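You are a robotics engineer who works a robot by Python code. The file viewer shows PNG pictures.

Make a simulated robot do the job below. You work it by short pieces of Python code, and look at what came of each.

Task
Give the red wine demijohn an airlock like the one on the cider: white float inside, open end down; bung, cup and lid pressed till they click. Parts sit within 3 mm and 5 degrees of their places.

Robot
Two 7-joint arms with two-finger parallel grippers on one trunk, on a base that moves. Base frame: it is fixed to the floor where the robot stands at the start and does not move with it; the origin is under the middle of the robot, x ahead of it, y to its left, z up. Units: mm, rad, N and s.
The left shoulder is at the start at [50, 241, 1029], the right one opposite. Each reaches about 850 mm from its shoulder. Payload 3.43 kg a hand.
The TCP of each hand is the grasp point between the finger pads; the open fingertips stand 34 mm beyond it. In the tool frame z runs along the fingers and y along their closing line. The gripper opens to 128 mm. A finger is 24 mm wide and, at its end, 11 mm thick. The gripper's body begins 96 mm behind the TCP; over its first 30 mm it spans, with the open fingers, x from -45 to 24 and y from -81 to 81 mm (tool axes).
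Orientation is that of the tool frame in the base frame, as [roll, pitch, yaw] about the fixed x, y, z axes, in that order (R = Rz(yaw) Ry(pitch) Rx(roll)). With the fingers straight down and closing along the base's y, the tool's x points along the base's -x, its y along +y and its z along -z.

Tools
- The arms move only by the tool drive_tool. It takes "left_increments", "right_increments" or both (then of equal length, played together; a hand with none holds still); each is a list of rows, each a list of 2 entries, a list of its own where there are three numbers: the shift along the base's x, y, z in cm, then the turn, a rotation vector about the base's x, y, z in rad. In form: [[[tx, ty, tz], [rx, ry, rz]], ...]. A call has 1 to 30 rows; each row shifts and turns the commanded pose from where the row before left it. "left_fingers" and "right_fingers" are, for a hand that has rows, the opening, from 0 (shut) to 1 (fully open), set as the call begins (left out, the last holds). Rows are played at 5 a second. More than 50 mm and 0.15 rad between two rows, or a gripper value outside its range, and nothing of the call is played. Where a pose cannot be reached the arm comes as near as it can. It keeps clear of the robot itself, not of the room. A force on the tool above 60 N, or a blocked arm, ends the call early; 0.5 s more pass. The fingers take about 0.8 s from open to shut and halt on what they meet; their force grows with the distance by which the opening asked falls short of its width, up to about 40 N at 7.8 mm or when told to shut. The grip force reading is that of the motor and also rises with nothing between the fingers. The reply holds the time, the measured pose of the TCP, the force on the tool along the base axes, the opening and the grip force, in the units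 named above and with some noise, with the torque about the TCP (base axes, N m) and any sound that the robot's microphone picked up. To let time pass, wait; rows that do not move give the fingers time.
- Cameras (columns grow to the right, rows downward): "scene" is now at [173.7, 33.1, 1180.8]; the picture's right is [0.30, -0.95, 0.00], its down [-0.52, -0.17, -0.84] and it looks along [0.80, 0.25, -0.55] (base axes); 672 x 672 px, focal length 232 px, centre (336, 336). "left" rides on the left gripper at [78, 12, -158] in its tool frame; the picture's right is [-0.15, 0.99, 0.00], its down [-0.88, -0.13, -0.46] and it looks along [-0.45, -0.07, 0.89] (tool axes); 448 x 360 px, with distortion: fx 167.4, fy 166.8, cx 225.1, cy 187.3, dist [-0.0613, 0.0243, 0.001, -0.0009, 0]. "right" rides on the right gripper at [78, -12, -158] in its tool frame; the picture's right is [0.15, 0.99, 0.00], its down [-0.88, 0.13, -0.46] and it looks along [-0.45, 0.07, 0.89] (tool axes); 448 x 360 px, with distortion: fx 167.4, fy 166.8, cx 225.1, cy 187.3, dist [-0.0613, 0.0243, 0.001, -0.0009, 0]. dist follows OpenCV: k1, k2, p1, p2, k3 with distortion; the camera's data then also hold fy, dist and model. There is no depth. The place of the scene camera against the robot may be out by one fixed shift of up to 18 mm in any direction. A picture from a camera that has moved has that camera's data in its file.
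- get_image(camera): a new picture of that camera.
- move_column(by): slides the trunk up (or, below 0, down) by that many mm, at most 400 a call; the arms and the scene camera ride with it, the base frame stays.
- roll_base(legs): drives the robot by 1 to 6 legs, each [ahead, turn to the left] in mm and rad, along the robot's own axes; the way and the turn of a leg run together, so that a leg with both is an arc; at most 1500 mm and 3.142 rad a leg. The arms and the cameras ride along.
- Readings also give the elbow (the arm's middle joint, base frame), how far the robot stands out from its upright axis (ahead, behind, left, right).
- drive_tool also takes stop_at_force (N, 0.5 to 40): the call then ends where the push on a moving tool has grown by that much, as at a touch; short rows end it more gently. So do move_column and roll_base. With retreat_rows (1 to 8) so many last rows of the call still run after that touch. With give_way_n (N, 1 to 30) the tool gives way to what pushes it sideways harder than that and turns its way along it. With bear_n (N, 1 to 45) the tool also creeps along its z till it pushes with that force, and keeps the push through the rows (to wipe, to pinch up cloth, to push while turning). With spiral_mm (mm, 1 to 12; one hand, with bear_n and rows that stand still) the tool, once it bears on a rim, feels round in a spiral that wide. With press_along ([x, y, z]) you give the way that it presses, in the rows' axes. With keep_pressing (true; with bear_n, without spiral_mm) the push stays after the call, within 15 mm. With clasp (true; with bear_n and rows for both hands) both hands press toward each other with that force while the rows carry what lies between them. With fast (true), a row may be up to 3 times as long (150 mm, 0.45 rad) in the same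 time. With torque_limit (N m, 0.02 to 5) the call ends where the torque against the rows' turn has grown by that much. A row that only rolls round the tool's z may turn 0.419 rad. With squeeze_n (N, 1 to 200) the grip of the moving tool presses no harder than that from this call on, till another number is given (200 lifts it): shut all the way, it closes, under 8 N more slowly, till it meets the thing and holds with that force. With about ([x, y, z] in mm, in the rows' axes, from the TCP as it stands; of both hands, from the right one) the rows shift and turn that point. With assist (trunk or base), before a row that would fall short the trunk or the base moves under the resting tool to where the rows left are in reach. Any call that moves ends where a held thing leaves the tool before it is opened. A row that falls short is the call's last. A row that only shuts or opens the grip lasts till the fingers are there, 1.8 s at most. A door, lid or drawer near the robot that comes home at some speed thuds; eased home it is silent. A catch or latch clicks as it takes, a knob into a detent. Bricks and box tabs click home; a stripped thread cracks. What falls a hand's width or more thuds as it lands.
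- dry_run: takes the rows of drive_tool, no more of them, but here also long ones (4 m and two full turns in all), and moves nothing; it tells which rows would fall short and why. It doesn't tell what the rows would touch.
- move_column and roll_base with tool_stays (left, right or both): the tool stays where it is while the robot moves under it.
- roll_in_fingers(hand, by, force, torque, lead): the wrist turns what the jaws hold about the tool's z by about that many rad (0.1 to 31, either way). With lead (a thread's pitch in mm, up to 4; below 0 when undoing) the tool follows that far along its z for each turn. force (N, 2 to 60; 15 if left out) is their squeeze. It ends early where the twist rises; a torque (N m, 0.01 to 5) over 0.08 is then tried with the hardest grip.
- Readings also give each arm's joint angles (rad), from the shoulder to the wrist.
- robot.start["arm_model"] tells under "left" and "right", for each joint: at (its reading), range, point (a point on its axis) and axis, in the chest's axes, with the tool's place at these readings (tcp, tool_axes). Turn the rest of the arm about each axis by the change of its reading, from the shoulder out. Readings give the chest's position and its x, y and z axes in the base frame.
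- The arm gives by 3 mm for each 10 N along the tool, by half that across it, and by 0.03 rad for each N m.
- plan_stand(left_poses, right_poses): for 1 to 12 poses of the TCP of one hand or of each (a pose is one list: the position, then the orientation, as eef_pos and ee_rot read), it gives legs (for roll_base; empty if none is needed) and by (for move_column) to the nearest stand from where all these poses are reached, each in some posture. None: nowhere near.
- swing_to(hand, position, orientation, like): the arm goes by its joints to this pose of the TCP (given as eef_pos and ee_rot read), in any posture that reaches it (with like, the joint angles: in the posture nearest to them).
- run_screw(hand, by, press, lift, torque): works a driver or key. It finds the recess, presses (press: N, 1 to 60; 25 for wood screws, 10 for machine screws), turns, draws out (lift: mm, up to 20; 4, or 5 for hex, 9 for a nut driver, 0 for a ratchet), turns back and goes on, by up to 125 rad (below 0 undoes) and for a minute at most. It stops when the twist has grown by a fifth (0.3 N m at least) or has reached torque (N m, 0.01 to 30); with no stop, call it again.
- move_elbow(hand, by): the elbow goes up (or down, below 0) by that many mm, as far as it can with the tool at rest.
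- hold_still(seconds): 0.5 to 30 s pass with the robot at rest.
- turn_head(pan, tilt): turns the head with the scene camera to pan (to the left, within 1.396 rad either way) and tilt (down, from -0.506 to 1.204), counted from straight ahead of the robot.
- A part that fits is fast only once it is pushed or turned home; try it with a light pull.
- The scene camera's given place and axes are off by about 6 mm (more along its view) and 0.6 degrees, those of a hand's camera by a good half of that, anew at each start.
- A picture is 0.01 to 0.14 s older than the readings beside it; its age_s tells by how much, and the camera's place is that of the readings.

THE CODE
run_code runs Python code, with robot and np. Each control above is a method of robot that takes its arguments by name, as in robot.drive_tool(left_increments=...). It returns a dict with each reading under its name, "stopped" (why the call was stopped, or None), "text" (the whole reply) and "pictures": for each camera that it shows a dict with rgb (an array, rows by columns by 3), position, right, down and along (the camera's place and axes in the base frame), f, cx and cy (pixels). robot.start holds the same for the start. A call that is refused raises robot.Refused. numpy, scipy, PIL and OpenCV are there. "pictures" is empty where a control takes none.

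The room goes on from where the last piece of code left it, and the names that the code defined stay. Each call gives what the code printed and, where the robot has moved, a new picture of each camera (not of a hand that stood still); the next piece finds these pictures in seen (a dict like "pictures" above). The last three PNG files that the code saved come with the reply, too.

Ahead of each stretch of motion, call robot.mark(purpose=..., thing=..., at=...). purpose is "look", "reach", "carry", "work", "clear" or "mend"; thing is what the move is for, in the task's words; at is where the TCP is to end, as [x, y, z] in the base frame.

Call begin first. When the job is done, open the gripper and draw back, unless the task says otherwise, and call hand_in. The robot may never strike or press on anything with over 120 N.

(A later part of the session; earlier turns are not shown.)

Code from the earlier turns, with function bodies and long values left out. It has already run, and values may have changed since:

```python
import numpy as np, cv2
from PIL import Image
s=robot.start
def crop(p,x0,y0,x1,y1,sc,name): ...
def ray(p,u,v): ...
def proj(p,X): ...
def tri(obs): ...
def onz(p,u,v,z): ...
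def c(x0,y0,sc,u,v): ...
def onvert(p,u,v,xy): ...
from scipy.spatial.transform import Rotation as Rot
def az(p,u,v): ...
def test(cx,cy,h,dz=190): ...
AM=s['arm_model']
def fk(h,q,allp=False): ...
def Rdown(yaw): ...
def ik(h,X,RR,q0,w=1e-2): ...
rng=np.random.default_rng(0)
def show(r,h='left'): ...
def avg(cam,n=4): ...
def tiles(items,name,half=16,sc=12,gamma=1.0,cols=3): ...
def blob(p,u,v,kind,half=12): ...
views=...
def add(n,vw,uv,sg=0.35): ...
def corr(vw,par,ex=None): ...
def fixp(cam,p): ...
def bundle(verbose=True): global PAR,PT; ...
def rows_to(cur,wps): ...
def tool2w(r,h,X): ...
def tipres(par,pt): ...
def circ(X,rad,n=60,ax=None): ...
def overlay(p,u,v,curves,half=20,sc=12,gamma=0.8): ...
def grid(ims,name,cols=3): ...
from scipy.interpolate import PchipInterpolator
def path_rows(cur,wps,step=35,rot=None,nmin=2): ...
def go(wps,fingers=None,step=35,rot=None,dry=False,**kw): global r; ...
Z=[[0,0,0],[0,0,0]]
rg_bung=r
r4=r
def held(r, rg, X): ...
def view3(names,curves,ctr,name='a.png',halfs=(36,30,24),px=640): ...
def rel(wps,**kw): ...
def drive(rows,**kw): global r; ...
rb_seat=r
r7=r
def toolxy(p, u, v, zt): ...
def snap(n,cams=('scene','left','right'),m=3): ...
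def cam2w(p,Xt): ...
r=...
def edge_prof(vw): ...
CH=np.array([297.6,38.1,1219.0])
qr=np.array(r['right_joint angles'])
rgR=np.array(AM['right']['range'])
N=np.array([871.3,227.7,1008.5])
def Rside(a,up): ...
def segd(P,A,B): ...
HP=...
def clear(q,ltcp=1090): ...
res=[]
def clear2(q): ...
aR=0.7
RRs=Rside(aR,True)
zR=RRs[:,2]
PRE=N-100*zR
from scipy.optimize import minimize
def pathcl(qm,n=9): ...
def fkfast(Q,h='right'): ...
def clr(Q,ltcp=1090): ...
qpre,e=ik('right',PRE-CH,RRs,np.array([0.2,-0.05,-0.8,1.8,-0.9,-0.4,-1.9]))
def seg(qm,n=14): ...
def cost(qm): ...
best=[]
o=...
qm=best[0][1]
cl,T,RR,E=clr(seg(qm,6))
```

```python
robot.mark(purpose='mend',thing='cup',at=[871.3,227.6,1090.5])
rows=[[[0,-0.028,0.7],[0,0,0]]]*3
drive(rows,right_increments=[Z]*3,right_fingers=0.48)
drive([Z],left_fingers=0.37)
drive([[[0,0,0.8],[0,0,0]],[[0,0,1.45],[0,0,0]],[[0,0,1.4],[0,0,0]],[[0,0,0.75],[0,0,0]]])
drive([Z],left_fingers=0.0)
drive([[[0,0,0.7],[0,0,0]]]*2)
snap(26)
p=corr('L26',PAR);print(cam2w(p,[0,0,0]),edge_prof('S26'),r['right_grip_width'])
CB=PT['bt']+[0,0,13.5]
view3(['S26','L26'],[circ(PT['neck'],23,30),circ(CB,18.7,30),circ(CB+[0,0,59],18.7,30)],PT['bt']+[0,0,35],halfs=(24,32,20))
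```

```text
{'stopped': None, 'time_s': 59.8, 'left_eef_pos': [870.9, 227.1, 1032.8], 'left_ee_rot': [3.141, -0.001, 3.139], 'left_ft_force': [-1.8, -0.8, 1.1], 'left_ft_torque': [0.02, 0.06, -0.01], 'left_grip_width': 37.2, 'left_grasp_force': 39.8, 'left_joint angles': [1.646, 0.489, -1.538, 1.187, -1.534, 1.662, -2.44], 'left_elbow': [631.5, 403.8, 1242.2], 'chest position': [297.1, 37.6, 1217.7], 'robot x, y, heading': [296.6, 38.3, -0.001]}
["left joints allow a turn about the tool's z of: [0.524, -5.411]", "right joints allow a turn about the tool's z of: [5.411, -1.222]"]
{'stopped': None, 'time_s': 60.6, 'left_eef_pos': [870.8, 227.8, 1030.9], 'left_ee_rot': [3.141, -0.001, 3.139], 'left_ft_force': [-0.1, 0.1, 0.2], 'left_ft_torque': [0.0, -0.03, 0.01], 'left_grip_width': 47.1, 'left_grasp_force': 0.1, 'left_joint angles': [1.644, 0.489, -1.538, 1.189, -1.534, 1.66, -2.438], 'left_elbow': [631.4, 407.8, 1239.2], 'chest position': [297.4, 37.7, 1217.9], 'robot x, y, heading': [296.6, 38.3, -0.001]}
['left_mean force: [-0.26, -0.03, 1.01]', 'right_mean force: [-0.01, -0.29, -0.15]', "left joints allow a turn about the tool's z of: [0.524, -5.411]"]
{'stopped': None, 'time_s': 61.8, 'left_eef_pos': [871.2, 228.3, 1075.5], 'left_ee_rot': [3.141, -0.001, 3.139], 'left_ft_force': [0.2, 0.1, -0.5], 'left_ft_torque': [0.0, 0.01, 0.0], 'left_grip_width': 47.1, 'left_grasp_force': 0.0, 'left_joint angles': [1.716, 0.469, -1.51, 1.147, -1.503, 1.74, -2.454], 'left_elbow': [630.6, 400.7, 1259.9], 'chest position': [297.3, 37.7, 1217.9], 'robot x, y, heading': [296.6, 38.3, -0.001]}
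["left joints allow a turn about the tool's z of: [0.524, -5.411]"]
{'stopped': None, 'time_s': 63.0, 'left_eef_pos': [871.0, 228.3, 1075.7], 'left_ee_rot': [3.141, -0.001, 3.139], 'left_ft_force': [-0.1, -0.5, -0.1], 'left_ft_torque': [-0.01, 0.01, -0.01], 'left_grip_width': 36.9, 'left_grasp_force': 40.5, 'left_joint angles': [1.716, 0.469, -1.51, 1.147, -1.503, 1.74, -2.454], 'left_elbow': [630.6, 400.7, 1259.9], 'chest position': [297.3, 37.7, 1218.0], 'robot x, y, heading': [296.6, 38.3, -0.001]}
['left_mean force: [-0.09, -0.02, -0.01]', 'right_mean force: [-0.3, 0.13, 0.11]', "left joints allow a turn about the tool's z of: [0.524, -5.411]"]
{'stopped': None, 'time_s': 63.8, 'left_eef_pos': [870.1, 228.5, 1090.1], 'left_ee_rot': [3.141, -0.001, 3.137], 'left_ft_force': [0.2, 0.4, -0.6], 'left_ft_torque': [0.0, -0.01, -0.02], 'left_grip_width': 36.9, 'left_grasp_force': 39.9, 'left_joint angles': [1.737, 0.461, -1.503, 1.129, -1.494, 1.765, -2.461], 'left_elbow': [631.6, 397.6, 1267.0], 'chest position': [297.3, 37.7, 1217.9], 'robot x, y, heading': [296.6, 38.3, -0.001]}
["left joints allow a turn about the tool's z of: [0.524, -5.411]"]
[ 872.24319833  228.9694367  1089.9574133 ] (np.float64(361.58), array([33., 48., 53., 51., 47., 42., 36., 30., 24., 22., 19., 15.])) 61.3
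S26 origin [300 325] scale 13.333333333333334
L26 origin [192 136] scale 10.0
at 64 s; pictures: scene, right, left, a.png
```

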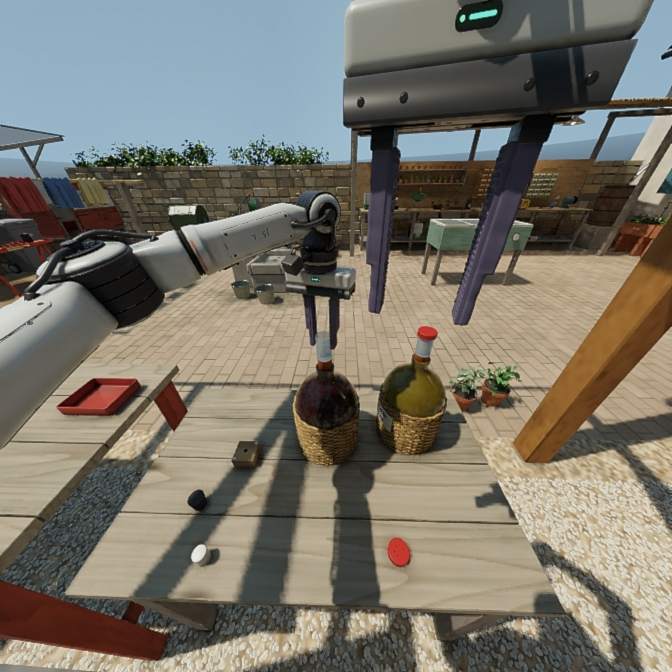

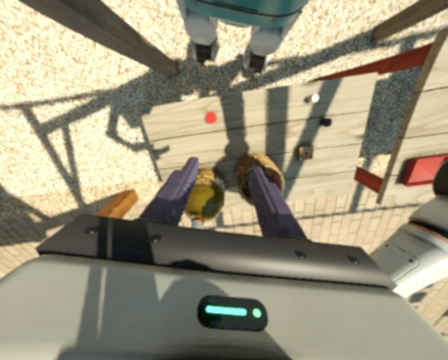

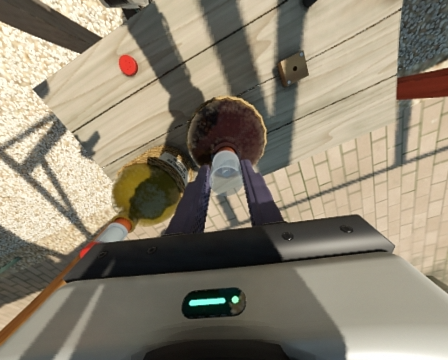

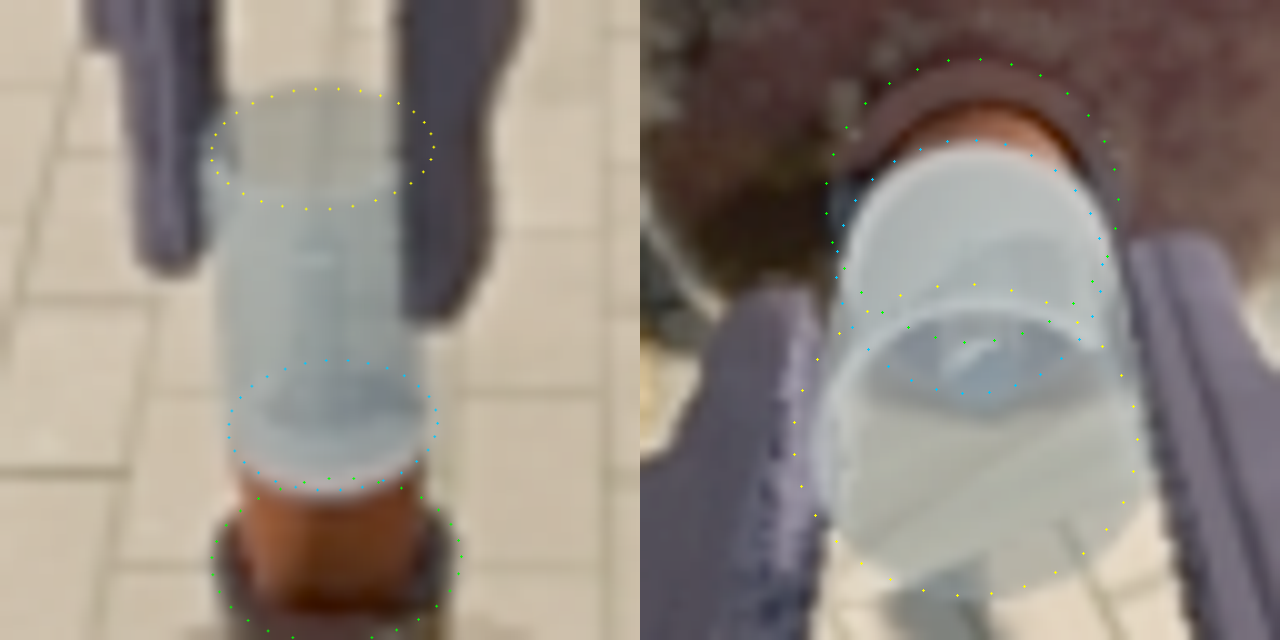

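```python
qr=np.array(r['right_joint angles'])
aR=0.65;RRs=Rside(aR,True);zR=RRs[:,2];PRE=N-85*zR
qpre,e=ik('right',PRE-CH,RRs,np.array([0.2,-0.15,-0.75,1.8,-0.9,-0.4,-1.9]));print(qpre.round(2),e,clr(qpre[None])[0].round())
def cost(qm):
    cl,T,RR,E=clr(seg(qm));cl=cl[1:-4].min(0);need=np.array([65,50,120,80])
    return np.linalg.norm(np.diff(T,axis=0),axis=1).sum()/150+np.linalg.norm(qm-qr)+np.linalg.norm(qpre-qm)+0.005*(np.clip(need-cl,0,None)**2).sum()+50*(np.clip(0.15-np.minimum(qm-rgR[:,0],rgR[:,1]-qm),0,None)**2).sum()
best=[]
for k in range(4):
    o=minimize(cost,np.array([0.34,0.1,-1.05,2.03,-0.95,-0.23,-2.46])+rng.normal(0,0.12,7),method='Nelder-Mead',options=dict(maxfev=1200,adaptive=True));best.append((o.fun,o.x))
best.sort(key=lambda t:t[0]);print([round(b[0],2) for b in best]);qm=best[0][1];print(qm.round(2))
cl,T,RR,E=clr(seg(qm,7))
for i in range(14): print(T[i].round(),RR[i][:,2].round(2),RR[i][:,0].round(2),E[i].round(),cl[i].round())
```

```text
[ 0.4   0.12 -1.02  1.78 -0.61 -0.54 -2.18] 9.266889054279163e-07 [[ 36.  48. 121. 218.]]
[np.float64(8.32), np.float64(8.38), np.float64(8.39), np.float64(8.54)]
[ 0.67  0.07 -1.13  1.67 -0.36  1.07 -2.44]
[ 669.   55. 1300.] [ 0.  0. -1.] [-1. -0. -0.] [ 601. -205. 1399.] [123. 317. 139. 521.]
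[ 642.   96. 1228.] [-0.31  0.15 -0.94] [-0.94 -0.23  0.27] [ 637. -205. 1331.] [ 91. 289. 139. 439.]
[ 599.  131. 1182.] [-0.6   0.28 -0.75] [-0.78 -0.43  0.46] [ 656. -206. 1257.] [ 80. 245. 139. 386.]
[ 554.  158. 1164.] [-0.8   0.39 -0.45] [-0.59 -0.59  0.55] [ 656. -206. 1179.] [ 64. 241. 139. 368.]
[ 521.  178. 1167.] [-0.88  0.47 -0.08] [-0.43 -0.71  0.56] [ 636. -207. 1105.] [ 64. 232. 139. 327.]
[ 508.  189. 1180.] [-0.81  0.52  0.28] [-0.32 -0.78  0.54] [ 599. -207. 1037.] [ 86. 241. 138. 290.]
[ 514.  194. 1189.] [-0.6   0.55  0.58] [-0.25 -0.82  0.52] [ 547. -208.  980.] [129. 230. 137. 268.]
[ 514.  194. 1189.] [-0.6   0.55  0.58] [-0.25 -0.82  0.52] [ 547. -208.  980.] [129. 230. 137. 268.]
[ 559.  232. 1178.] [-0.38  0.73  0.57] [-0.33 -0.68  0.66] [ 536. -211.  972.] [ 99. 197. 136. 265.]
[ 612.  255. 1157.] [-0.13  0.85  0.51] [-0.36 -0.52  0.78] [ 525. -213.  964.] [ 76. 168. 134. 260.]
[ 668.  261. 1128.] [0.14 0.9  0.42] [-0.33 -0.36  0.87] [ 513. -216.  957.] [ 87. 144. 131. 253.]
[ 722.  249. 1092.] [0.39 0.87 0.3 ] [-0.25 -0.21  0.94] [ 501. -219.  950.] [ 72. 116. 129. 244.]
[ 769.  221. 1051.] [0.62 0.77 0.15] [-0.14 -0.09  0.99] [ 489. -221.  943.] [ 18.  88. 126. 232.]
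[ 804.  176. 1008.] [0.8  0.61 0.  ] [0. 0. 1.] [ 477. -224.  937.] [ 36.  48. 121. 218.]
at 64 s; pictures: none, as the robot has not moved
```

```python
for qm in ([0.34,0.1,-1.05,2.0,-0.95,-0.23,-2.46],[0.25,0.1,-1.0,2.0,-0.8,-0.3,-2.4],[0.15,0.08,-1.0,1.95,-0.9,-0.35,-2.4],[0.1,0.1,-1.0,1.95,-0.8,-0.3,-2.4]):
    qm=np.array(qm);cl,T,RR,E=clr(qr+np.outer(np.linspace(0,1,25),qm-qr))
    print(qm,cl.min(0).round(),T[-1].round(),RR[-1][:,2].round(2),RR[-1][:,0].round(2),E[-1].round(),'min x',T[:,0].min().round())
```

```text
[ 0.34  0.1  -1.05  2.   -0.95 -0.23 -2.46] [ 31. 208. 126. 259.] [ 688.  213. 1150.] [0.52 0.75 0.41] [-0.63  0.01  0.78] [ 460. -217.  930.] min x 593.0
[ 0.25  0.1  -1.    2.   -0.8  -0.3  -2.4 ] [ 26. 179. 126. 254.] [ 712.  195. 1111.] [0.64 0.71 0.31] [-0.38 -0.06  0.92] [ 435. -217.  921.] min x 594.0
[ 0.15  0.08 -1.    1.95 -0.9  -0.35 -2.4 ] [ 23. 128. 132. 214.] [ 716.  193. 1058.] [0.72 0.67 0.21] [-0.31  0.04  0.95] [ 405. -211.  914.] min x 608.0
[ 0.1   0.1  -1.    1.95 -0.8  -0.3  -2.4 ] [ 20. 108. 126. 205.] [ 698.  199. 1033.] [0.69 0.71 0.16] [-0.21 -0.02  0.98] [ 389. -217.  912.] min x 602.0
at 64 s; pictures: none, as the robot has not moved
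```

```python
qm=np.array([0.32,0.155,-1.05,2.02,-0.93,-0.25,-2.45]);cl,T,RR,E=clr(qr+np.outer(np.linspace(0,1,25),qm-qr));print(cl.min(0).round(),T[-1].round())
robot.mark(purpose='mend',thing='bung',at=(N-15*zR).tolist())
try:
    r=robot.swing_to(hand='right',position=T[-1].tolist(),orientation=Rot.from_matrix(RR[-1]).as_euler('xyz').tolist(),like=qm.tolist());show(r,'right');show(r)
    print([l for l in r['text'].split('\n') if l.split(':')[0] not in s])
except robot.Refused as e: print('refused',e)
```

```text
[ 39. 201. 109. 244.] [ 693.  200. 1129.]
refused it found no way there; nothing moved
at 64 s; pictures: scene
```

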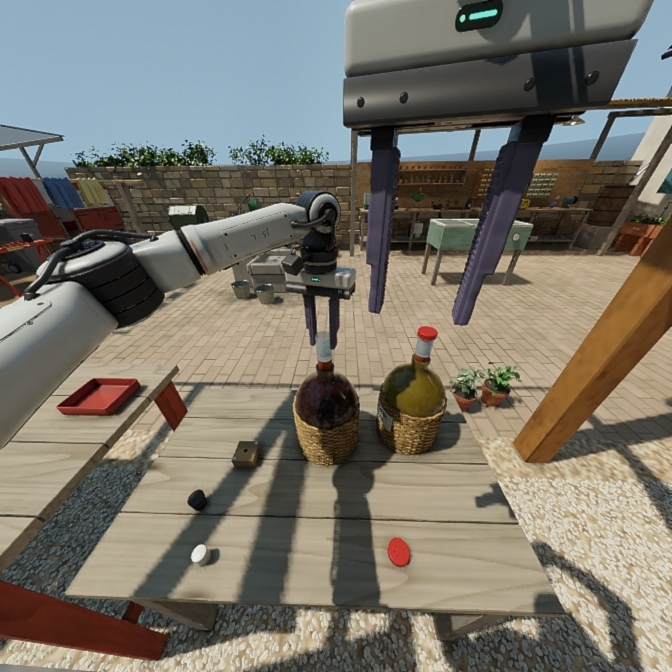

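```python
def jac(h,q):
    T,RR,pts=fk(h,q,True);J=np.zeros((6,7))
    for i in range(7):
        dq=np.zeros(7);dq[i]=1e-5;T2,R2=fk(h,q+dq);J[:3,i]=(T2-T)/1e-5;J[3:,i]=Rot.from_matrix(R2@RR.T).as_rotvec()/1e-5
    return T,RR,J
def follow(h,q,rows,sub=3):
    q=np.array(q,float);X,RR=fk(h,q);Rr=Rot.from_matrix(RR);out=[]
    for t_,w_ in rows:
        for k in range(sub):
            X=X+np.array(t_)*10/sub;Rr=Rot.from_rotvec(np.array(w_)/sub)*Rr
            for it in range(2):
                T,RR,J=jac(h,q);e=np.r_[(X-T)/1000,(Rr*Rot.from_matrix(RR).inv()).as_rotvec()];J[:3]/=1000
                q=q+J.T@np.linalg.solve(J@J.T+1e-5*np.eye(6),e)
        out.append(q.copy())
    return np.array(out)
q=follow('left',rg_bung['left_joint angles'],path_rows(rg_bung['left_eef_pos'],[[574,250.5,800],[620,246,920],[740,236,1060],[869.6,227.2,1110]],38))[-1];print(q.round(2),r4['left_joint angles'])
q=follow('left',rb_seat['left_joint angles'],path_rows(rb_seat['left_eef_pos'],[[870,230,1062],[835,300,1062],[765,400,970],[740.7,427.5,872]],38))[-1];print(q.round(2),r7['left_joint angles'])
cl,T,RR,E=clr(qr+np.outer(np.linspace(0,1,25),qm-qr))
rows=[[((T[i+1]-T[i])/10).tolist(),Rot.from_matrix(RR[i+1]@RR[i].T).as_rotvec().tolist()] for i in range(24)]
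print(max(np.linalg.norm(x[1]) for x in rows))
print(robot.dry_run(right_increments=rows)['text'])
Q=follow('right',qr,rows);cl,T,RR,E=clr(Q)
for i in range(1,24,2): print(Q[i].round(2),E[i].round(),cl[i].round())
```

```text
[ 1.66  0.43 -1.28  1.11 -1.64  1.9  -2.46] [1.744, 0.454, -1.443, 1.121, -1.518, 1.819, -2.457]
[ 1.31  1.18 -1.59  1.69 -1.71  1.32 -2.61] [1.316, 1.187, -1.593, 1.702, -1.702, 1.328, -2.608]
0.1252337265657674
every row is in reach
[ 2.01  0.07 -1.27  1.31 -1.05  1.82 -1.82] [ 626. -207. 1357.] [ 92. 296. 139. 465.]
[ 1.85  0.08 -1.24  1.37 -1.04  1.64 -1.87] [ 644. -208. 1311.] [ 68. 267. 138. 420.]
[ 1.69  0.08 -1.21  1.44 -1.04  1.46 -1.93] [ 655. -210. 1263.] [ 54. 249. 138. 390.]
[ 1.53  0.09 -1.18  1.5  -1.05  1.28 -1.98] [ 658. -211. 1213.] [ 48. 235. 137. 374.]
[ 1.37  0.09 -1.15  1.57 -1.05  1.1  -2.03] [ 653. -213. 1164.] [ 49. 225. 137. 371.]
[ 1.2   0.09 -1.12  1.63 -1.06  0.92 -2.07] [ 640. -214. 1115.] [ 46. 213. 136. 349.]
[ 1.04  0.09 -1.1   1.7  -1.07  0.74 -2.12] [ 620. -214. 1070.] [ 46. 209. 136. 333.]
[ 0.88  0.1  -1.07  1.76 -1.08  0.56 -2.15] [ 592. -215. 1028.] [ 41. 205. 134. 311.]
[ 0.72  0.1  -1.05  1.83 -1.11  0.37 -2.17] [ 560. -217.  993.] [ 40. 208. 133. 292.]
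[ 0.59  0.12 -1.05  1.89 -1.14  0.17 -2.17] [ 528. -222.  967.] [ 53. 213. 128. 276.]
[ 0.51  0.16 -1.1   1.96 -1.15 -0.09 -2.16] [ 505. -236.  953.] [ 64. 209. 115. 261.]
[ 0.44  0.21 -1.16  2.02 -1.08 -0.36 -2.21] [ 485. -251.  944.] [ 70. 201.  97. 244.]
at 64 s; pictures: scene
```

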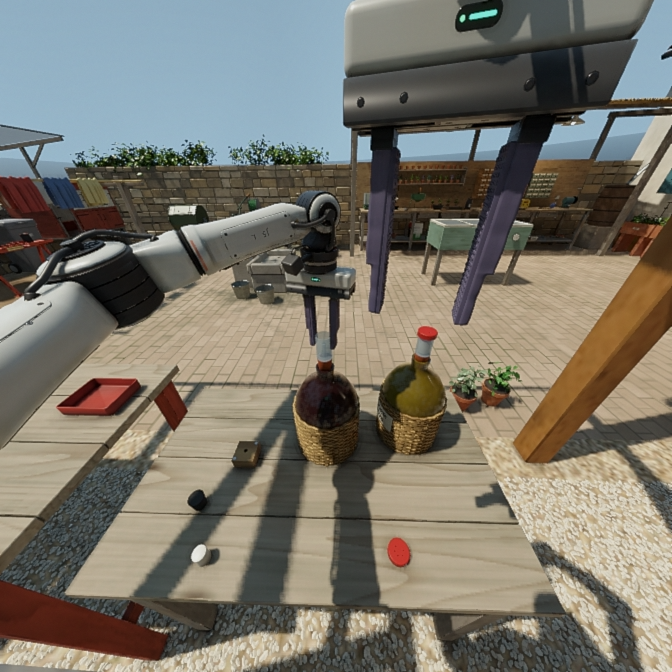

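```python
from scipy.interpolate import CubicSpline
aR=0.65;RRs=Rside(aR,True);zR=RRs[:,2];PRE=N-80*zR
qpre,e=ik('right',PRE-CH,RRs,np.array([0.3,-0.05,-0.9,1.8,-0.8,-0.5,-2.0]));print(qpre.round(2))
qa=qr+(qm-qr)*0.5;qb=np.array([0.36,0.14,-1.05,1.98,-0.9,-0.27,-2.38])
K=np.array([qr,qa,qb,qpre]);u=[0,0.39,0.8,1.0];f=PchipInterpolator(u,K)
n=28;w=np.minimum(1,np.minimum(np.arange(n)+.8,n-np.arange(n)-.4)/2);uu=np.r_[0,np.cumsum(w)]/w.sum()
cl,T,RR,E=clr(f(uu));print(cl.min(0).round())
rowsR=[[((T[i+1]-T[i])/10).tolist(),Rot.from_matrix(RR[i+1]@RR[i].T).as_rotvec().tolist()] for i in range(n)]
print(max(np.linalg.norm(x[1]) for x in rowsR),max(np.linalg.norm(x[0]) for x in rowsR))
print(robot.dry_run(right_increments=rowsR)['text'])
Q=follow('right',qr,rowsR);cl,T2,RR2,E=clr(Q)
for i in range(1,n,2): print(i,T2[i].round(),Q[i].round(2),E[i].round(),cl[i].round())
```

```text
[ 0.42  0.12 -1.04  1.76 -0.62 -0.54 -2.15]
[ 32.  46. 114. 218.]
0.15746568253923537 3.6095986440266934
every row is in reach
1 [ 670.   88. 1261.] [ 2.05  0.07 -1.28  1.3  -1.05  1.87 -1.81] [ 621. -207. 1367.] [ 99. 297. 139. 476.]
3 [ 659.  137. 1214.] [ 1.86  0.08 -1.25  1.37 -1.05  1.65 -1.88] [ 644. -209. 1312.] [ 69. 267. 138. 420.]
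5 [ 640.  182. 1184.] [ 1.67  0.09 -1.21  1.45 -1.05  1.44 -1.94] [ 656. -211. 1256.] [ 54. 247. 137. 385.]
7 [ 620.  220. 1171.] [ 1.48  0.09 -1.18  1.52 -1.05  1.23 -2.  ] [ 657. -212. 1198.] [ 49. 234. 137. 370.]
9 [ 606.  248. 1171.] [ 1.29  0.09 -1.14  1.6  -1.05  1.02 -2.05] [ 648. -213. 1142.] [ 51. 218. 136. 361.]
11 [ 602.  267. 1178.] [ 1.11  0.09 -1.11  1.67 -1.06  0.81 -2.1 ] [ 629. -214. 1088.] [ 43. 211. 136. 338.]
13 [ 608.  273. 1183.] [ 0.89  0.09 -1.08  1.75 -1.07  0.59 -2.14] [ 595. -215. 1031.] [ 43. 206. 135. 310.]
15 [ 627.  266. 1180.] [ 0.68  0.1  -1.05  1.84 -1.1   0.35 -2.17] [ 550. -217.  983.] [ 46. 213. 132. 283.]
17 [ 655.  246. 1166.] [ 0.52  0.12 -1.06  1.91 -1.13  0.09 -2.16] [ 509. -224.  954.] [ 66. 214. 126. 265.]
19 [ 683.  223. 1143.] [ 0.46  0.17 -1.11  1.96 -1.1  -0.18 -2.15] [ 492. -237.  946.] [ 67. 200. 112. 253.]
21 [ 711.  203. 1126.] [ 0.45  0.19 -1.13  1.98 -1.01 -0.37 -2.19] [ 489. -243.  945.] [ 64. 188. 106. 249.]
23 [ 746.  192. 1093.] [ 0.45  0.18 -1.12  1.93 -0.89 -0.47 -2.18] [ 488. -240.  945.] [ 54. 147. 108. 240.]
25 [ 785.  184. 1038.] [ 0.44  0.15 -1.09  1.83 -0.73 -0.54 -2.13] [ 488. -233.  944.] [ 34.  80. 114. 225.]
27 [ 808.  179. 1008.] [ 0.45  0.14 -1.07  1.76 -0.64 -0.56 -2.1 ] [ 492. -228.  945.] [ 32.  46. 120. 218.]
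at 64 s; pictures: scene
```

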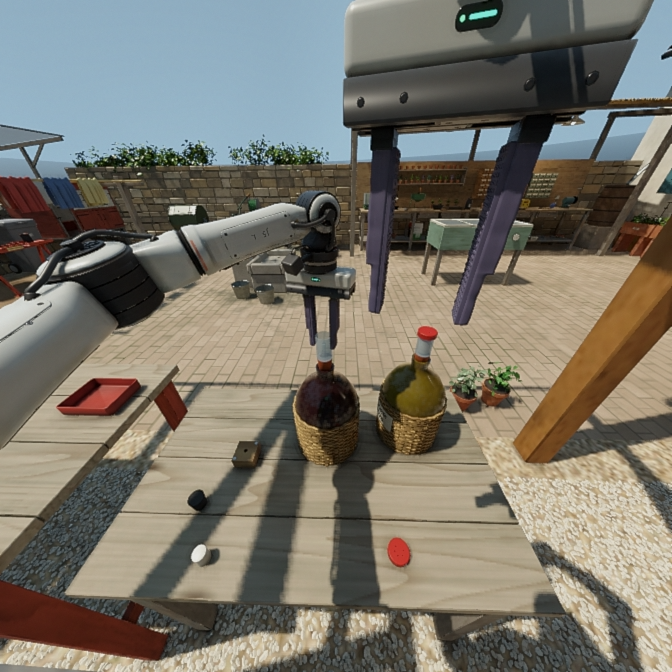

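```python
n=30;w=np.minimum(1,np.minimum(np.arange(n)+.8,n-np.arange(n)-.4)/2);uu=np.r_[0,np.cumsum(w)]/w.sum()
cl,T,RR,E=clr(f(uu))
rowsR=[[((T[i+1]-T[i])/10).tolist(),Rot.from_matrix(RR[i+1]@RR[i].T).as_rotvec().tolist()] for i in range(n)]
print(max(np.linalg.norm(x[1]) for x in rowsR))
def driveR(rows,**kw):
    global r
    r=robot.drive_tool(right_increments=rows,**kw);show(r,'right');print('left',r['left_eef_pos'],r['left_ft_force'])
    print([l for l in r['text'].split('\n') if l.split(':')[0] not in s]);return r
robot.mark(purpose='mend',thing='bung',at=(N-15*zR).tolist())
driveR(rowsR[:16]);print('planned',T[16].round(),E[16].round())
Q=follow('right',r['right_joint angles'],rowsR[16:]);cl,T2,RR2,E2=clr(Q);print(cl.min(0).round(),E2.round()[::3])
if r['stopped'] is None and cl[:,2].min()>95 and np.linalg.norm(T[16]-r['right_eef_pos'])<8:
    driveR(rowsR[16:]);print('planned',T[-1].round())
```

```text
0.14644342524068307
{'stopped': None, 'time_s': 67.5, 'right_eef_pos': [616.5, 269.1, 1182.6], 'right_ee_rot': [1.283, -0.478, -2.799], 'right_ft_force': [-0.7, 0.1, -0.2], 'right_ft_torque': [0.01, -0.06, 0.0], 'right_grip_width': 61.3, 'right_grasp_force': 0.1, 'right_joint angles': [0.84, 0.126, -1.119, 1.787, -0.956, 0.435, -2.246], 'right_elbow': [582.3, -226.5, 1017.7], 'chest position': [297.5, 37.8, 1217.6], 'robot x, y, heading': [296.6, 38.3, -0.001]}
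left [870.3, 228.8, 1089.7] [-0.2, 0.2, -0.2]
["right joints allow a turn about the tool's z of: [6.283, -0.873]"]
planned [ 615.  271. 1183.] [ 585. -224. 1020.]
[ 32.  45. 111. 216.] [[ 562. -225.  995.]
 [ 498. -227.  948.]
 [ 469. -232.  935.]
 [ 468. -230.  934.]
 [ 473. -220.  935.]]
{'stopped': None, 'time_s': 70.9, 'right_eef_pos': [809.6, 177.8, 1008.1], 'right_ee_rot': [-1.026, -1.562, -1.466], 'right_ft_force': [0.2, 0.3, 0.1], 'right_ft_torque': [0.01, 0.01, -0.03], 'right_grip_width': 61.3, 'right_grasp_force': 0.1, 'right_joint angles': [0.4, 0.108, -1.011, 1.761, -0.606, -0.52, -2.183], 'right_elbow': [476.1, -219.7, 932.8], 'chest position': [297.4, 37.7, 1217.5], 'robot x, y, heading': [296.6, 38.3, -0.001]}
left [870.2, 228.6, 1089.8] [0.2, -0.3, -0.3]
["right joints allow a turn about the tool's z of: [0.698, -2.443]"]
planned [ 808.  179. 1008.]
at 71 s; pictures: scene, right
```

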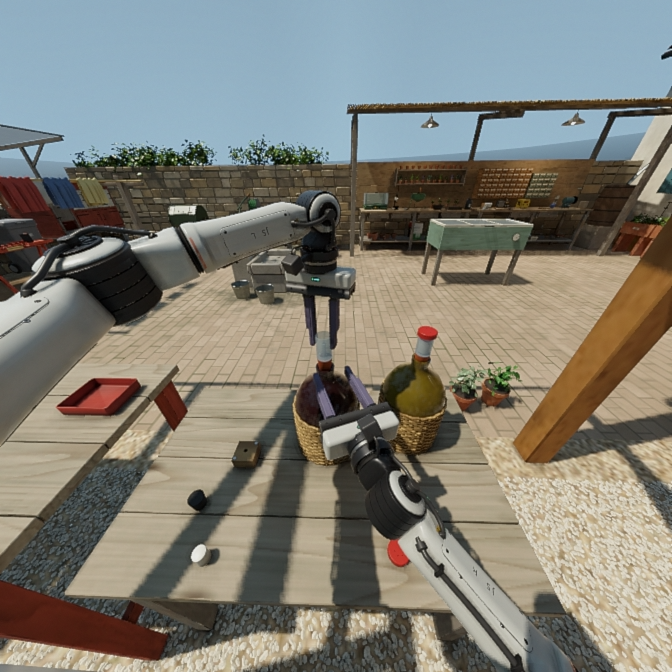

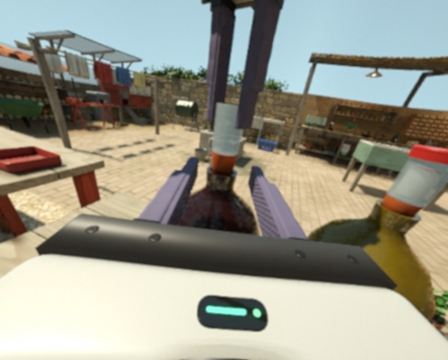

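```python
snap(27,m=4)
p=corr('R27',PAR)
tipsR=tool2w(r,'right',[[a*11.7,b*32,34] for a in(1,-1) for b in(1,-1)])
CB=PT['bt']+[0,0,13.5]
view3(['R27'],[circ(PT['neck'],23,30),circ(CB,18.7,30),circ(CB+[0,0,59],18.7,30),tipsR],PT['bt']+[0,0,15],halfs=(50,),px=1000)
crop(views['R27'][1],365,135,448,240,10,'b.png')
view3(['L27','S27'],[circ(PT['neck'],23,30),tipsR],PT['neck']+[-25,-20,10],halfs=(64,32),name='c.png')
```

```text
R27 origin [173  97] scale 10.0
L27 origin [144  80] scale 5.0
S27 origin [297 339] scale 10.0
at 71 s; pictures: a.png, b.png, c.png
```

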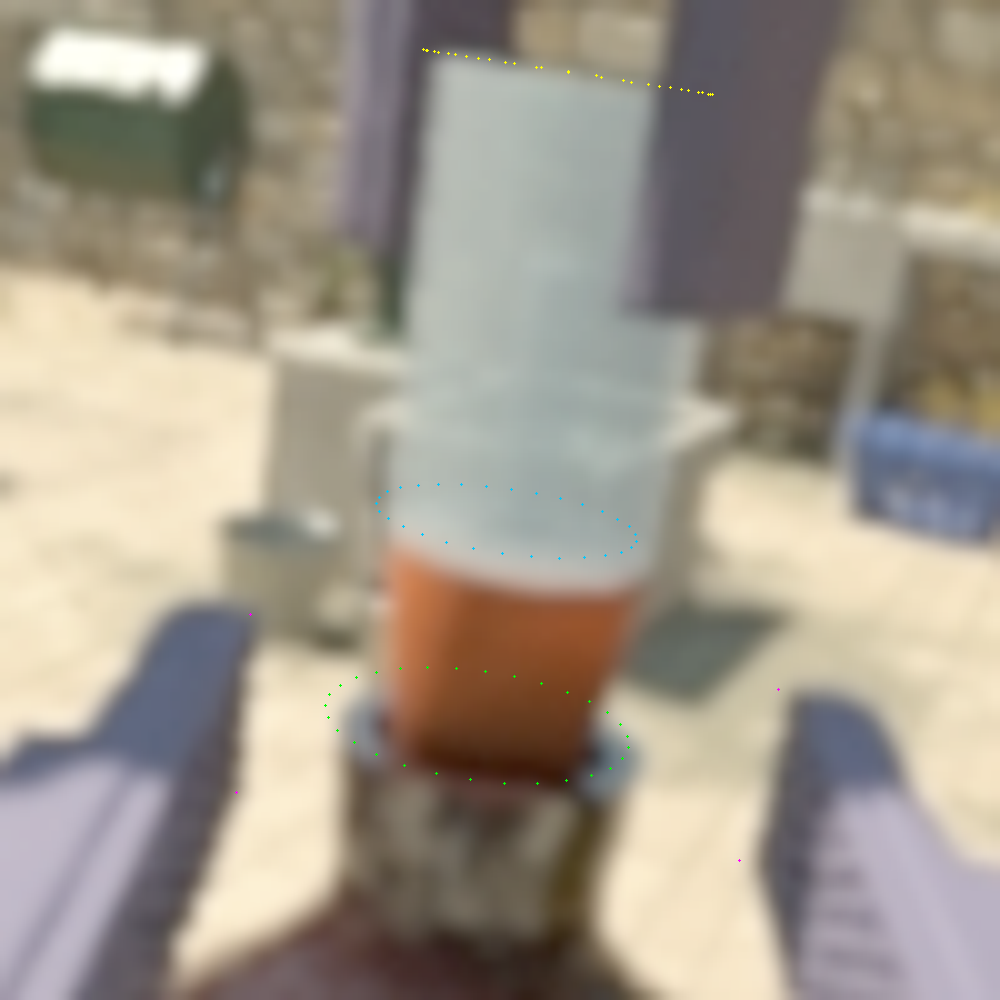

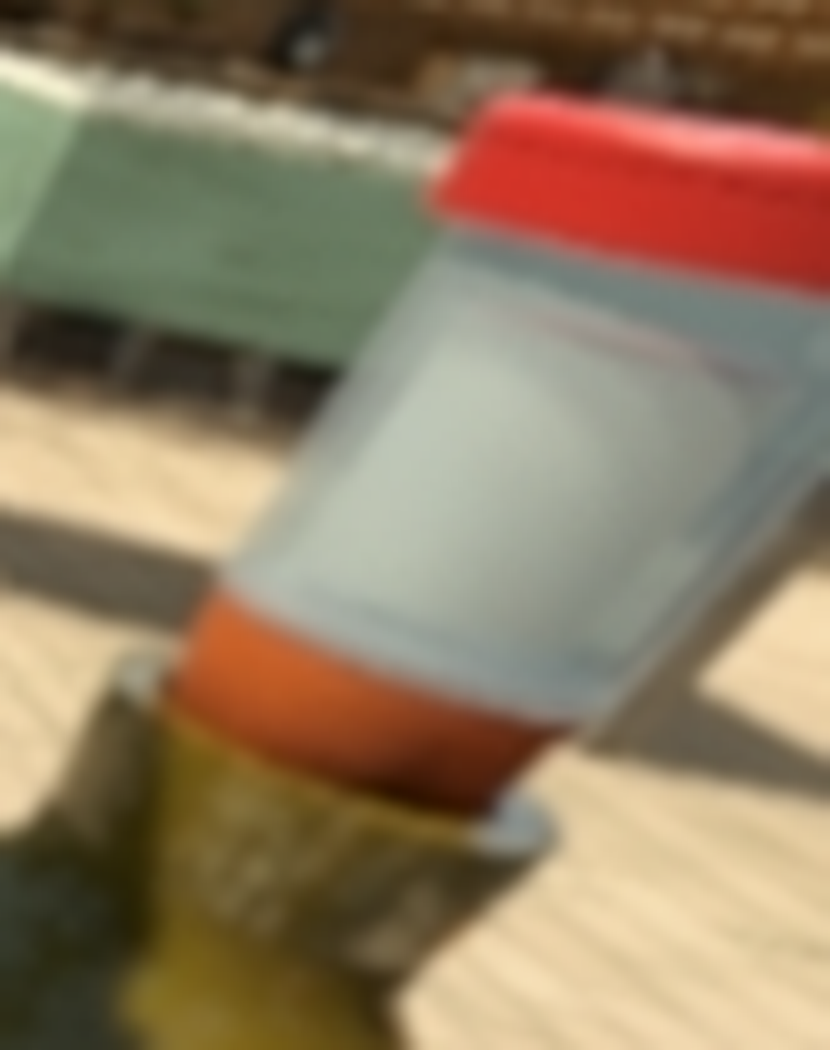

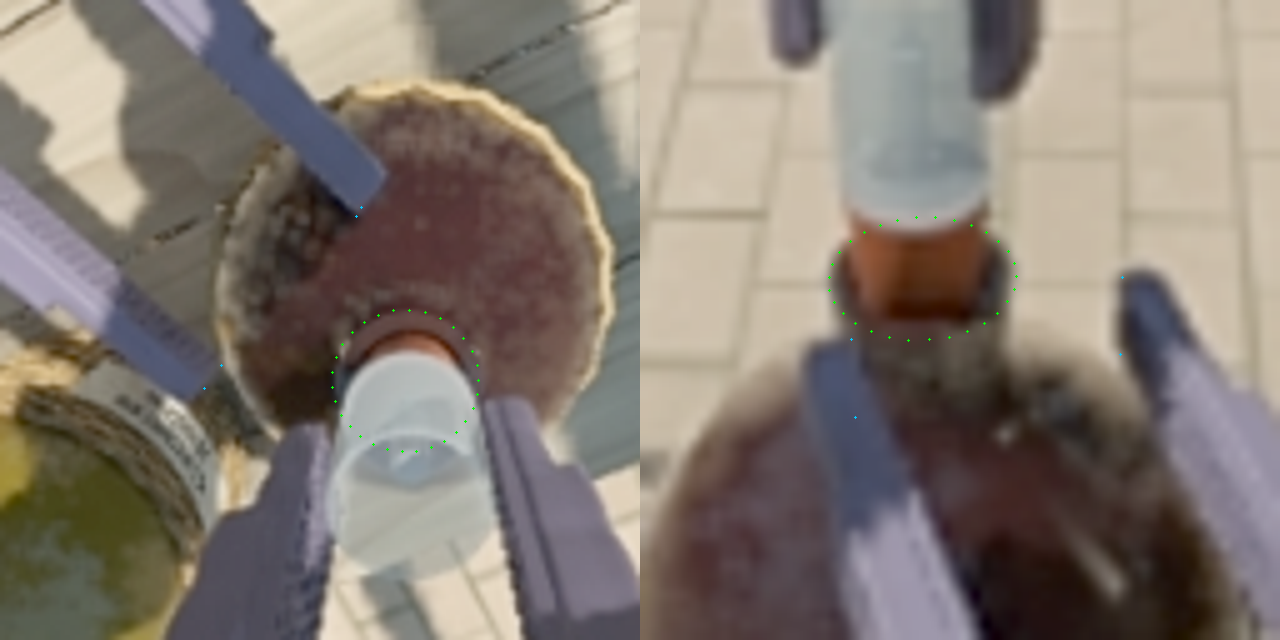

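```python
p=corr('R27',PAR);ax=np.array([871.8,228.2]);dn_=p['position'][:2]-ax;dn_/=np.linalg.norm(dn_)
print('cam',p['position'],'tcp',r['right_eef_pos'])
for n_,uv,rad in (('cupbot near',(512,588),19),('cuptop',(560,76),19),('neck left',(335,737),0),('neck right',(640,765),0),('rim near inner',(480,778),17),('cupbot L',(385,535),0),('cupbot R',(645,572),0)):
    print(n_,onvert(p,*c(173,97,10,*uv),ax+dn_*rad))
print(Rot.from_euler('xyz',r['right_ee_rot']).as_matrix().round(3))
im=views['R27'][1]['rgb'][145:190,200:245];Image.fromarray((255*(im/255.)**.7).astype(np.uint8)).resize((900,900),Image.BICUBIC).save('a.png')
```

```text
cam [ 679.4386255    88.08898826 1083.74292793] tcp [809.6, 177.8, 1008.1]
cupbot near (array([ 857.7,  215.2, 1019.7]), 228)
cuptop (array([ 856.1,  217.5, 1082.7]), 219)
neck left (array([857.9, 244.1, 987.8]), 256)
neck right (array([884.5, 206.2, 990.4]), 254)
rim near inner (array([858.9, 217. , 990.7]), 240)
cupbot L (array([ 861. ,  241. , 1019.6]), 246)
cupbot R (array([ 882.6,  210.1, 1019.8]), 246)
[[ 0.001  0.605  0.796]
 [-0.009 -0.796  0.605]
 [ 1.    -0.008  0.005]]
at 71 s; pictures: a.png
```

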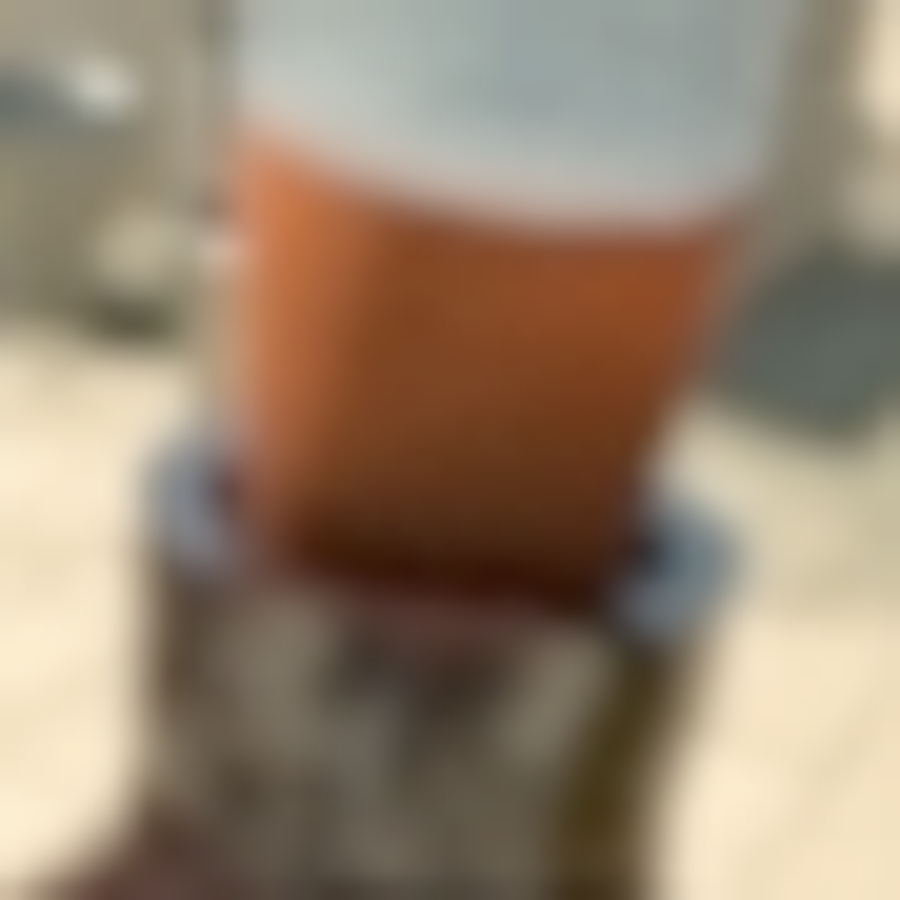

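```python
d=np.array([49.2,39.5,-3.2])
driveR(path_rows([0,0,0],[[10,8,-2.5],d*[.6,.6,1],d],step=16,rot=[-0.006,-0.002,0]))
snap(28,m=4)
p=corr('R28',PAR);tipsR=tool2w(r,'right',[[a*11.7,b*32,zz] for a in(1,-1) for b in(1,-1) for zz in (34,15)])
NK=np.array([871.5,225.4,990]);CB=np.array([871.5,225.4,1019.7])
view3(['R28','L28'],[circ(NK,23,30),circ(CB,19,30),tipsR],NK+[0,0,15],halfs=(45,45),px=680)
print(p['position'])
```

```text
{'stopped': None, 'time_s': 72.3, 'right_eef_pos': [857.8, 215.6, 1005.2], 'right_ee_rot': [0.17, -1.568, -2.661], 'right_ft_force': [0.3, -0.4, -0.7], 'right_ft_torque': [0.0, 0.01, 0.0], 'right_grip_width': 61.3, 'right_grasp_force': 0.0, 'right_joint angles': [0.511, -0.04, -0.981, 1.487, -0.639, -0.429, -2.138], 'right_elbow': [508.8, -175.1, 956.0], 'chest position': [297.3, 37.7, 1217.5], 'robot x, y, heading': [296.6, 38.3, -0.001]}
left [870.2, 228.6, 1089.9] [0.1, -0.3, 0.1]
["right joints allow a turn about the tool's z of: [0.698, -2.443]"]
R28 origin [178 130] scale 7.555555555555555
L28 origin [178 114] scale 7.555555555555555
[ 728.14976163  126.17663251 1079.37718713]
at 72 s; pictures: scene, right, a.png
```

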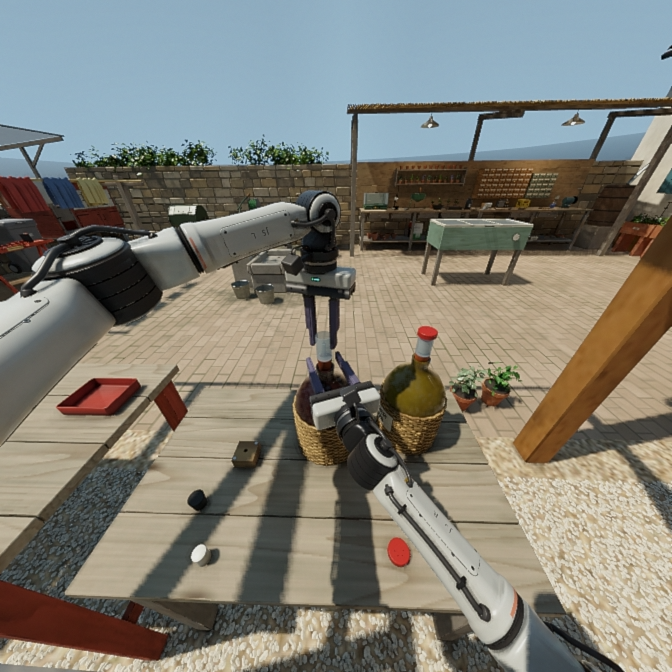

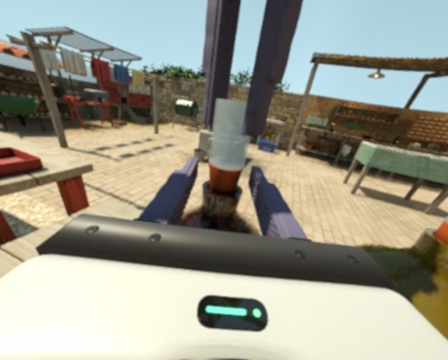

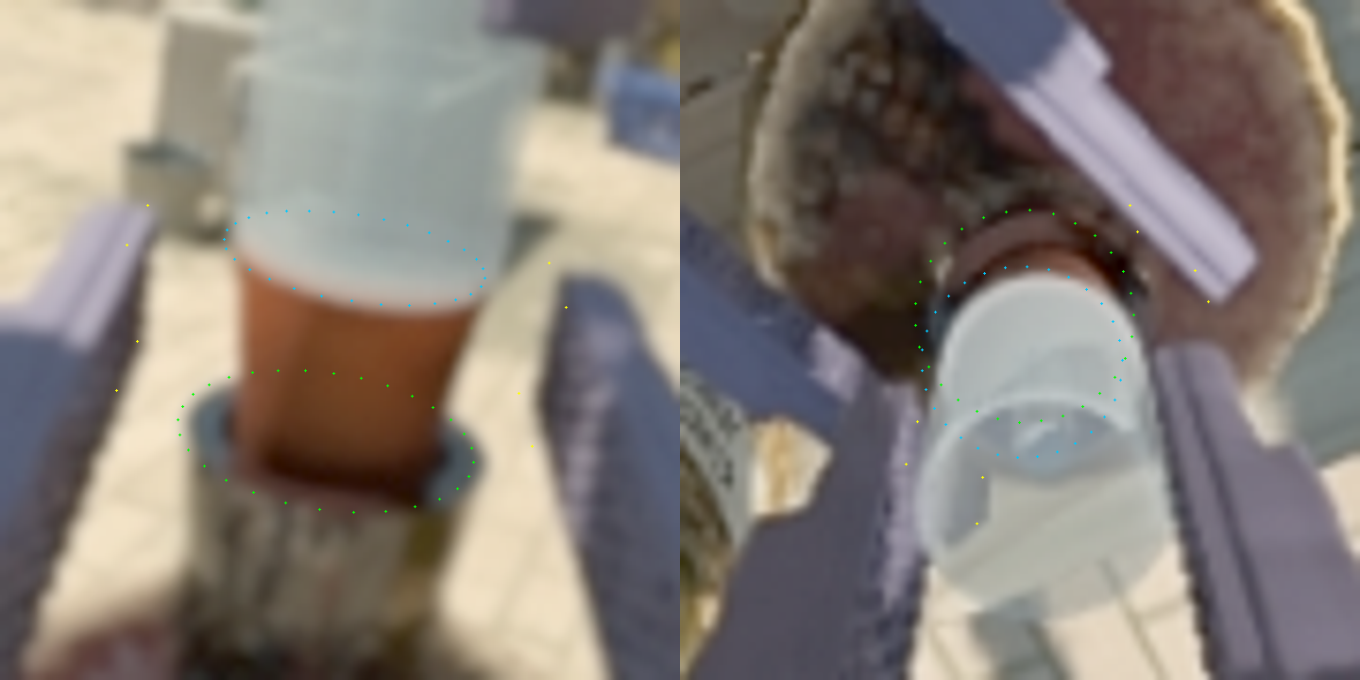

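```python
driveR([Z],right_fingers=0.0)
if r['right_grip_width']<36:
    robot.mark(purpose='mend',thing='cup',at=[870.2,228.6,1135])
    drive([[[0,0,0.3],[0,0,0]]]*7,stop_at_force=25);print('right',r['right_eef_pos'],r['right_ft_force'])
snap(29,m=2)
view3(['R29','L29'],[circ(NK,23,30)],NK+[0,0,15],halfs=(45,45),px=680)
```

```text
{'stopped': None, 'time_s': 73.4, 'right_eef_pos': [855.9, 216.4, 1005.2], 'right_ee_rot': [0.659, -1.567, 3.132], 'right_ft_force': [0.0, -0.7, -0.6], 'right_ft_torque': [0.03, -0.02, -0.01], 'right_grip_width': 34.8, 'right_grasp_force': 39.4, 'right_joint angles': [0.51, -0.038, -0.983, 1.491, -0.641, -0.431, -2.138], 'right_elbow': [506.9, -173.7, 953.3], 'chest position': [297.4, 37.7, 1217.5], 'robot x, y, heading': [296.6, 38.3, -0.001]}
left [870.2, 228.7, 1089.8] [0.3, 0.7, -1.1]
['left_mean force: [0.18, 0.03, -0.57]', 'right_mean force: [0.17, -0.22, 0.07]', "right joints allow a turn about the tool's z of: [0.698, -2.443]"]
{'stopped': None, 'time_s': 75.2, 'left_eef_pos': [872.2, 229.6, 1111.3], 'left_ee_rot': [3.141, -0.001, 3.137], 'left_ft_force': [-0.6, -0.2, 0.3], 'left_ft_torque': [0.02, 0.04, 0.0], 'left_grip_width': 36.9, 'left_grasp_force': 40.5, 'left_joint angles': [1.787, 0.449, -1.524, 1.098, -1.457, 1.785, -2.475], 'left_elbow': [631.3, 393.8, 1279.6], 'chest position': [297.4, 37.7, 1217.4], 'robot x, y, heading': [296.6, 38.3, -0.001]}
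["left joints allow a turn about the tool's z of: [0.524, -5.411]", 'heard: pop']
right [855.9, 216.8, 1005.1] [-0.2, -0.1, -1.0]
R29 origin [178 130] scale 7.555555555555555
L29 origin [179 110] scale 7.555555555555555
at 75 s; pictures: scene, right, left, a.png
```

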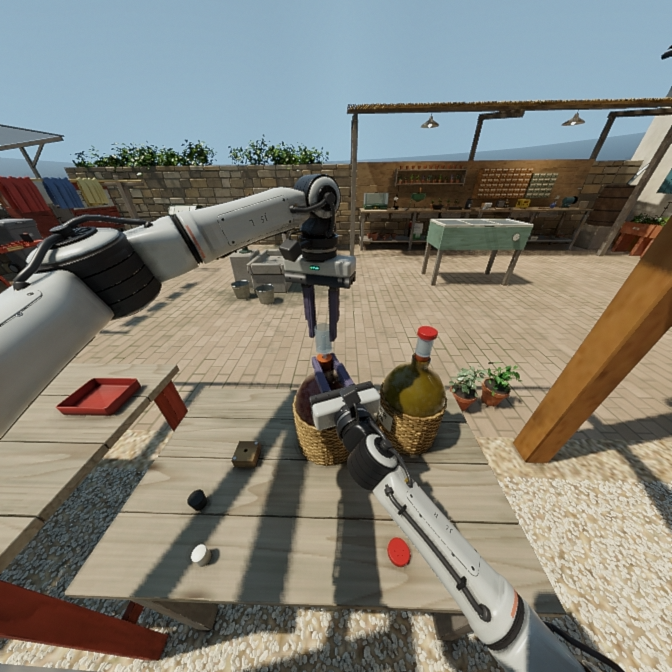

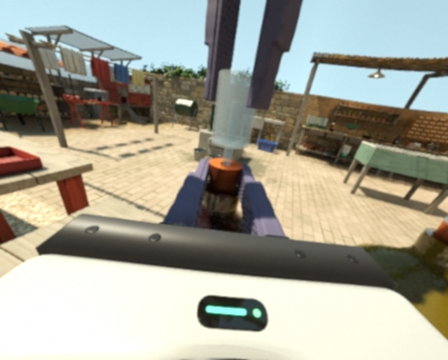

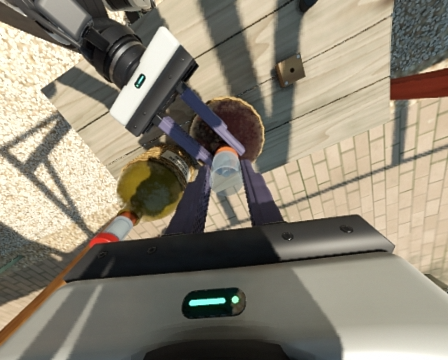

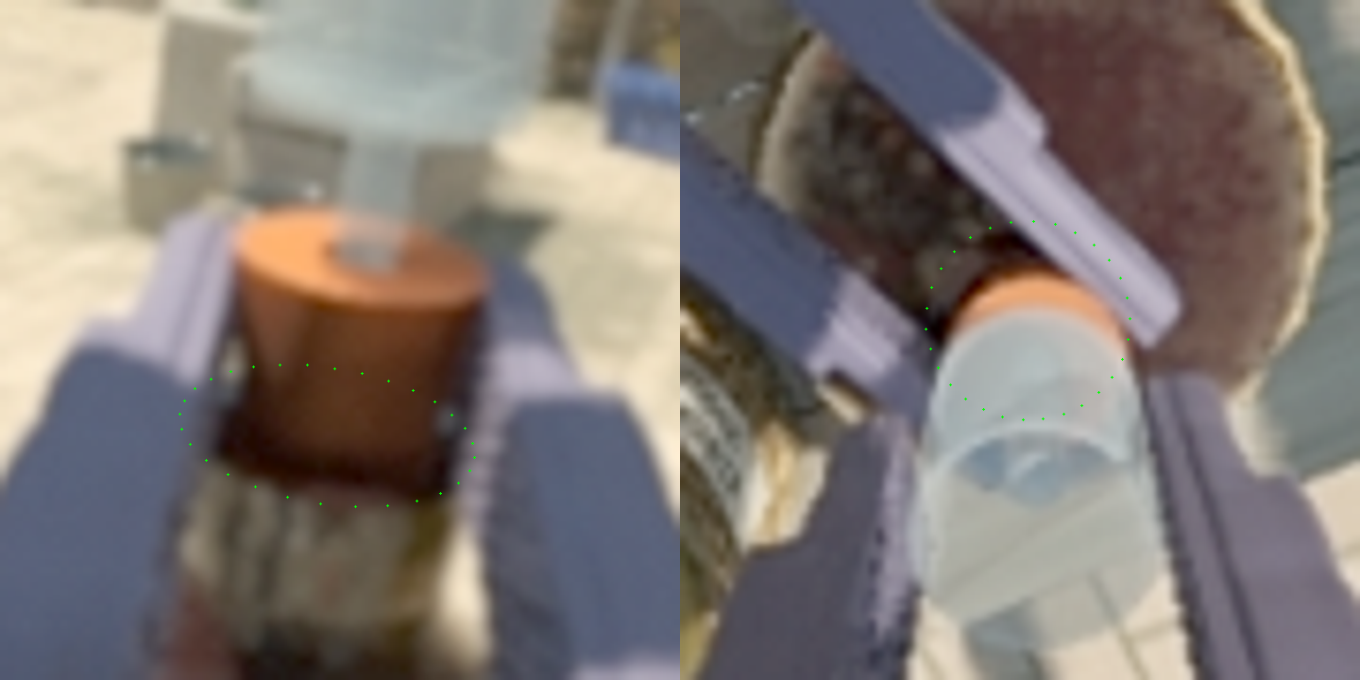

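```python
robot.mark(purpose='mend',thing='bung',at=[856,216.8,1005])
driveR([Z,Z,Z],right_fingers=0.36)
snap(30,m=3)
view3(['R30','L30'],[circ(NK,23,30)],NK+[0,0,15],halfs=(45,45),px=680)
```

```text
{'stopped': None, 'time_s': 76.2, 'right_eef_pos': [856.0, 216.8, 1005.2], 'right_ee_rot': [0.751, -1.568, 3.039], 'right_ft_force': [-0.1, 1.1, -0.7], 'right_ft_torque': [-0.01, 0.03, 0.0], 'right_grip_width': 45.5, 'right_grasp_force': 0.1, 'right_joint angles': [0.51, -0.038, -0.983, 1.489, -0.639, -0.431, -2.14], 'right_elbow': [508.6, -176.4, 952.9], 'chest position': [297.3, 37.7, 1217.5], 'robot x, y, heading': [296.6, 38.3, -0.001]}
left [872.1, 229.6, 1110.9] [0.5, 0.7, 0.0]
['left_mean force: [0.13, -0.01, -0.3]', 'right_mean force: [-0.03, -0.12, -0.31]', "right joints allow a turn about the tool's z of: [0.698, -2.443]"]
R30 origin [178 130] scale 7.555555555555555
L30 origin [179 110] scale 7.555555555555555
at 76 s; pictures: scene, right, a.png
```

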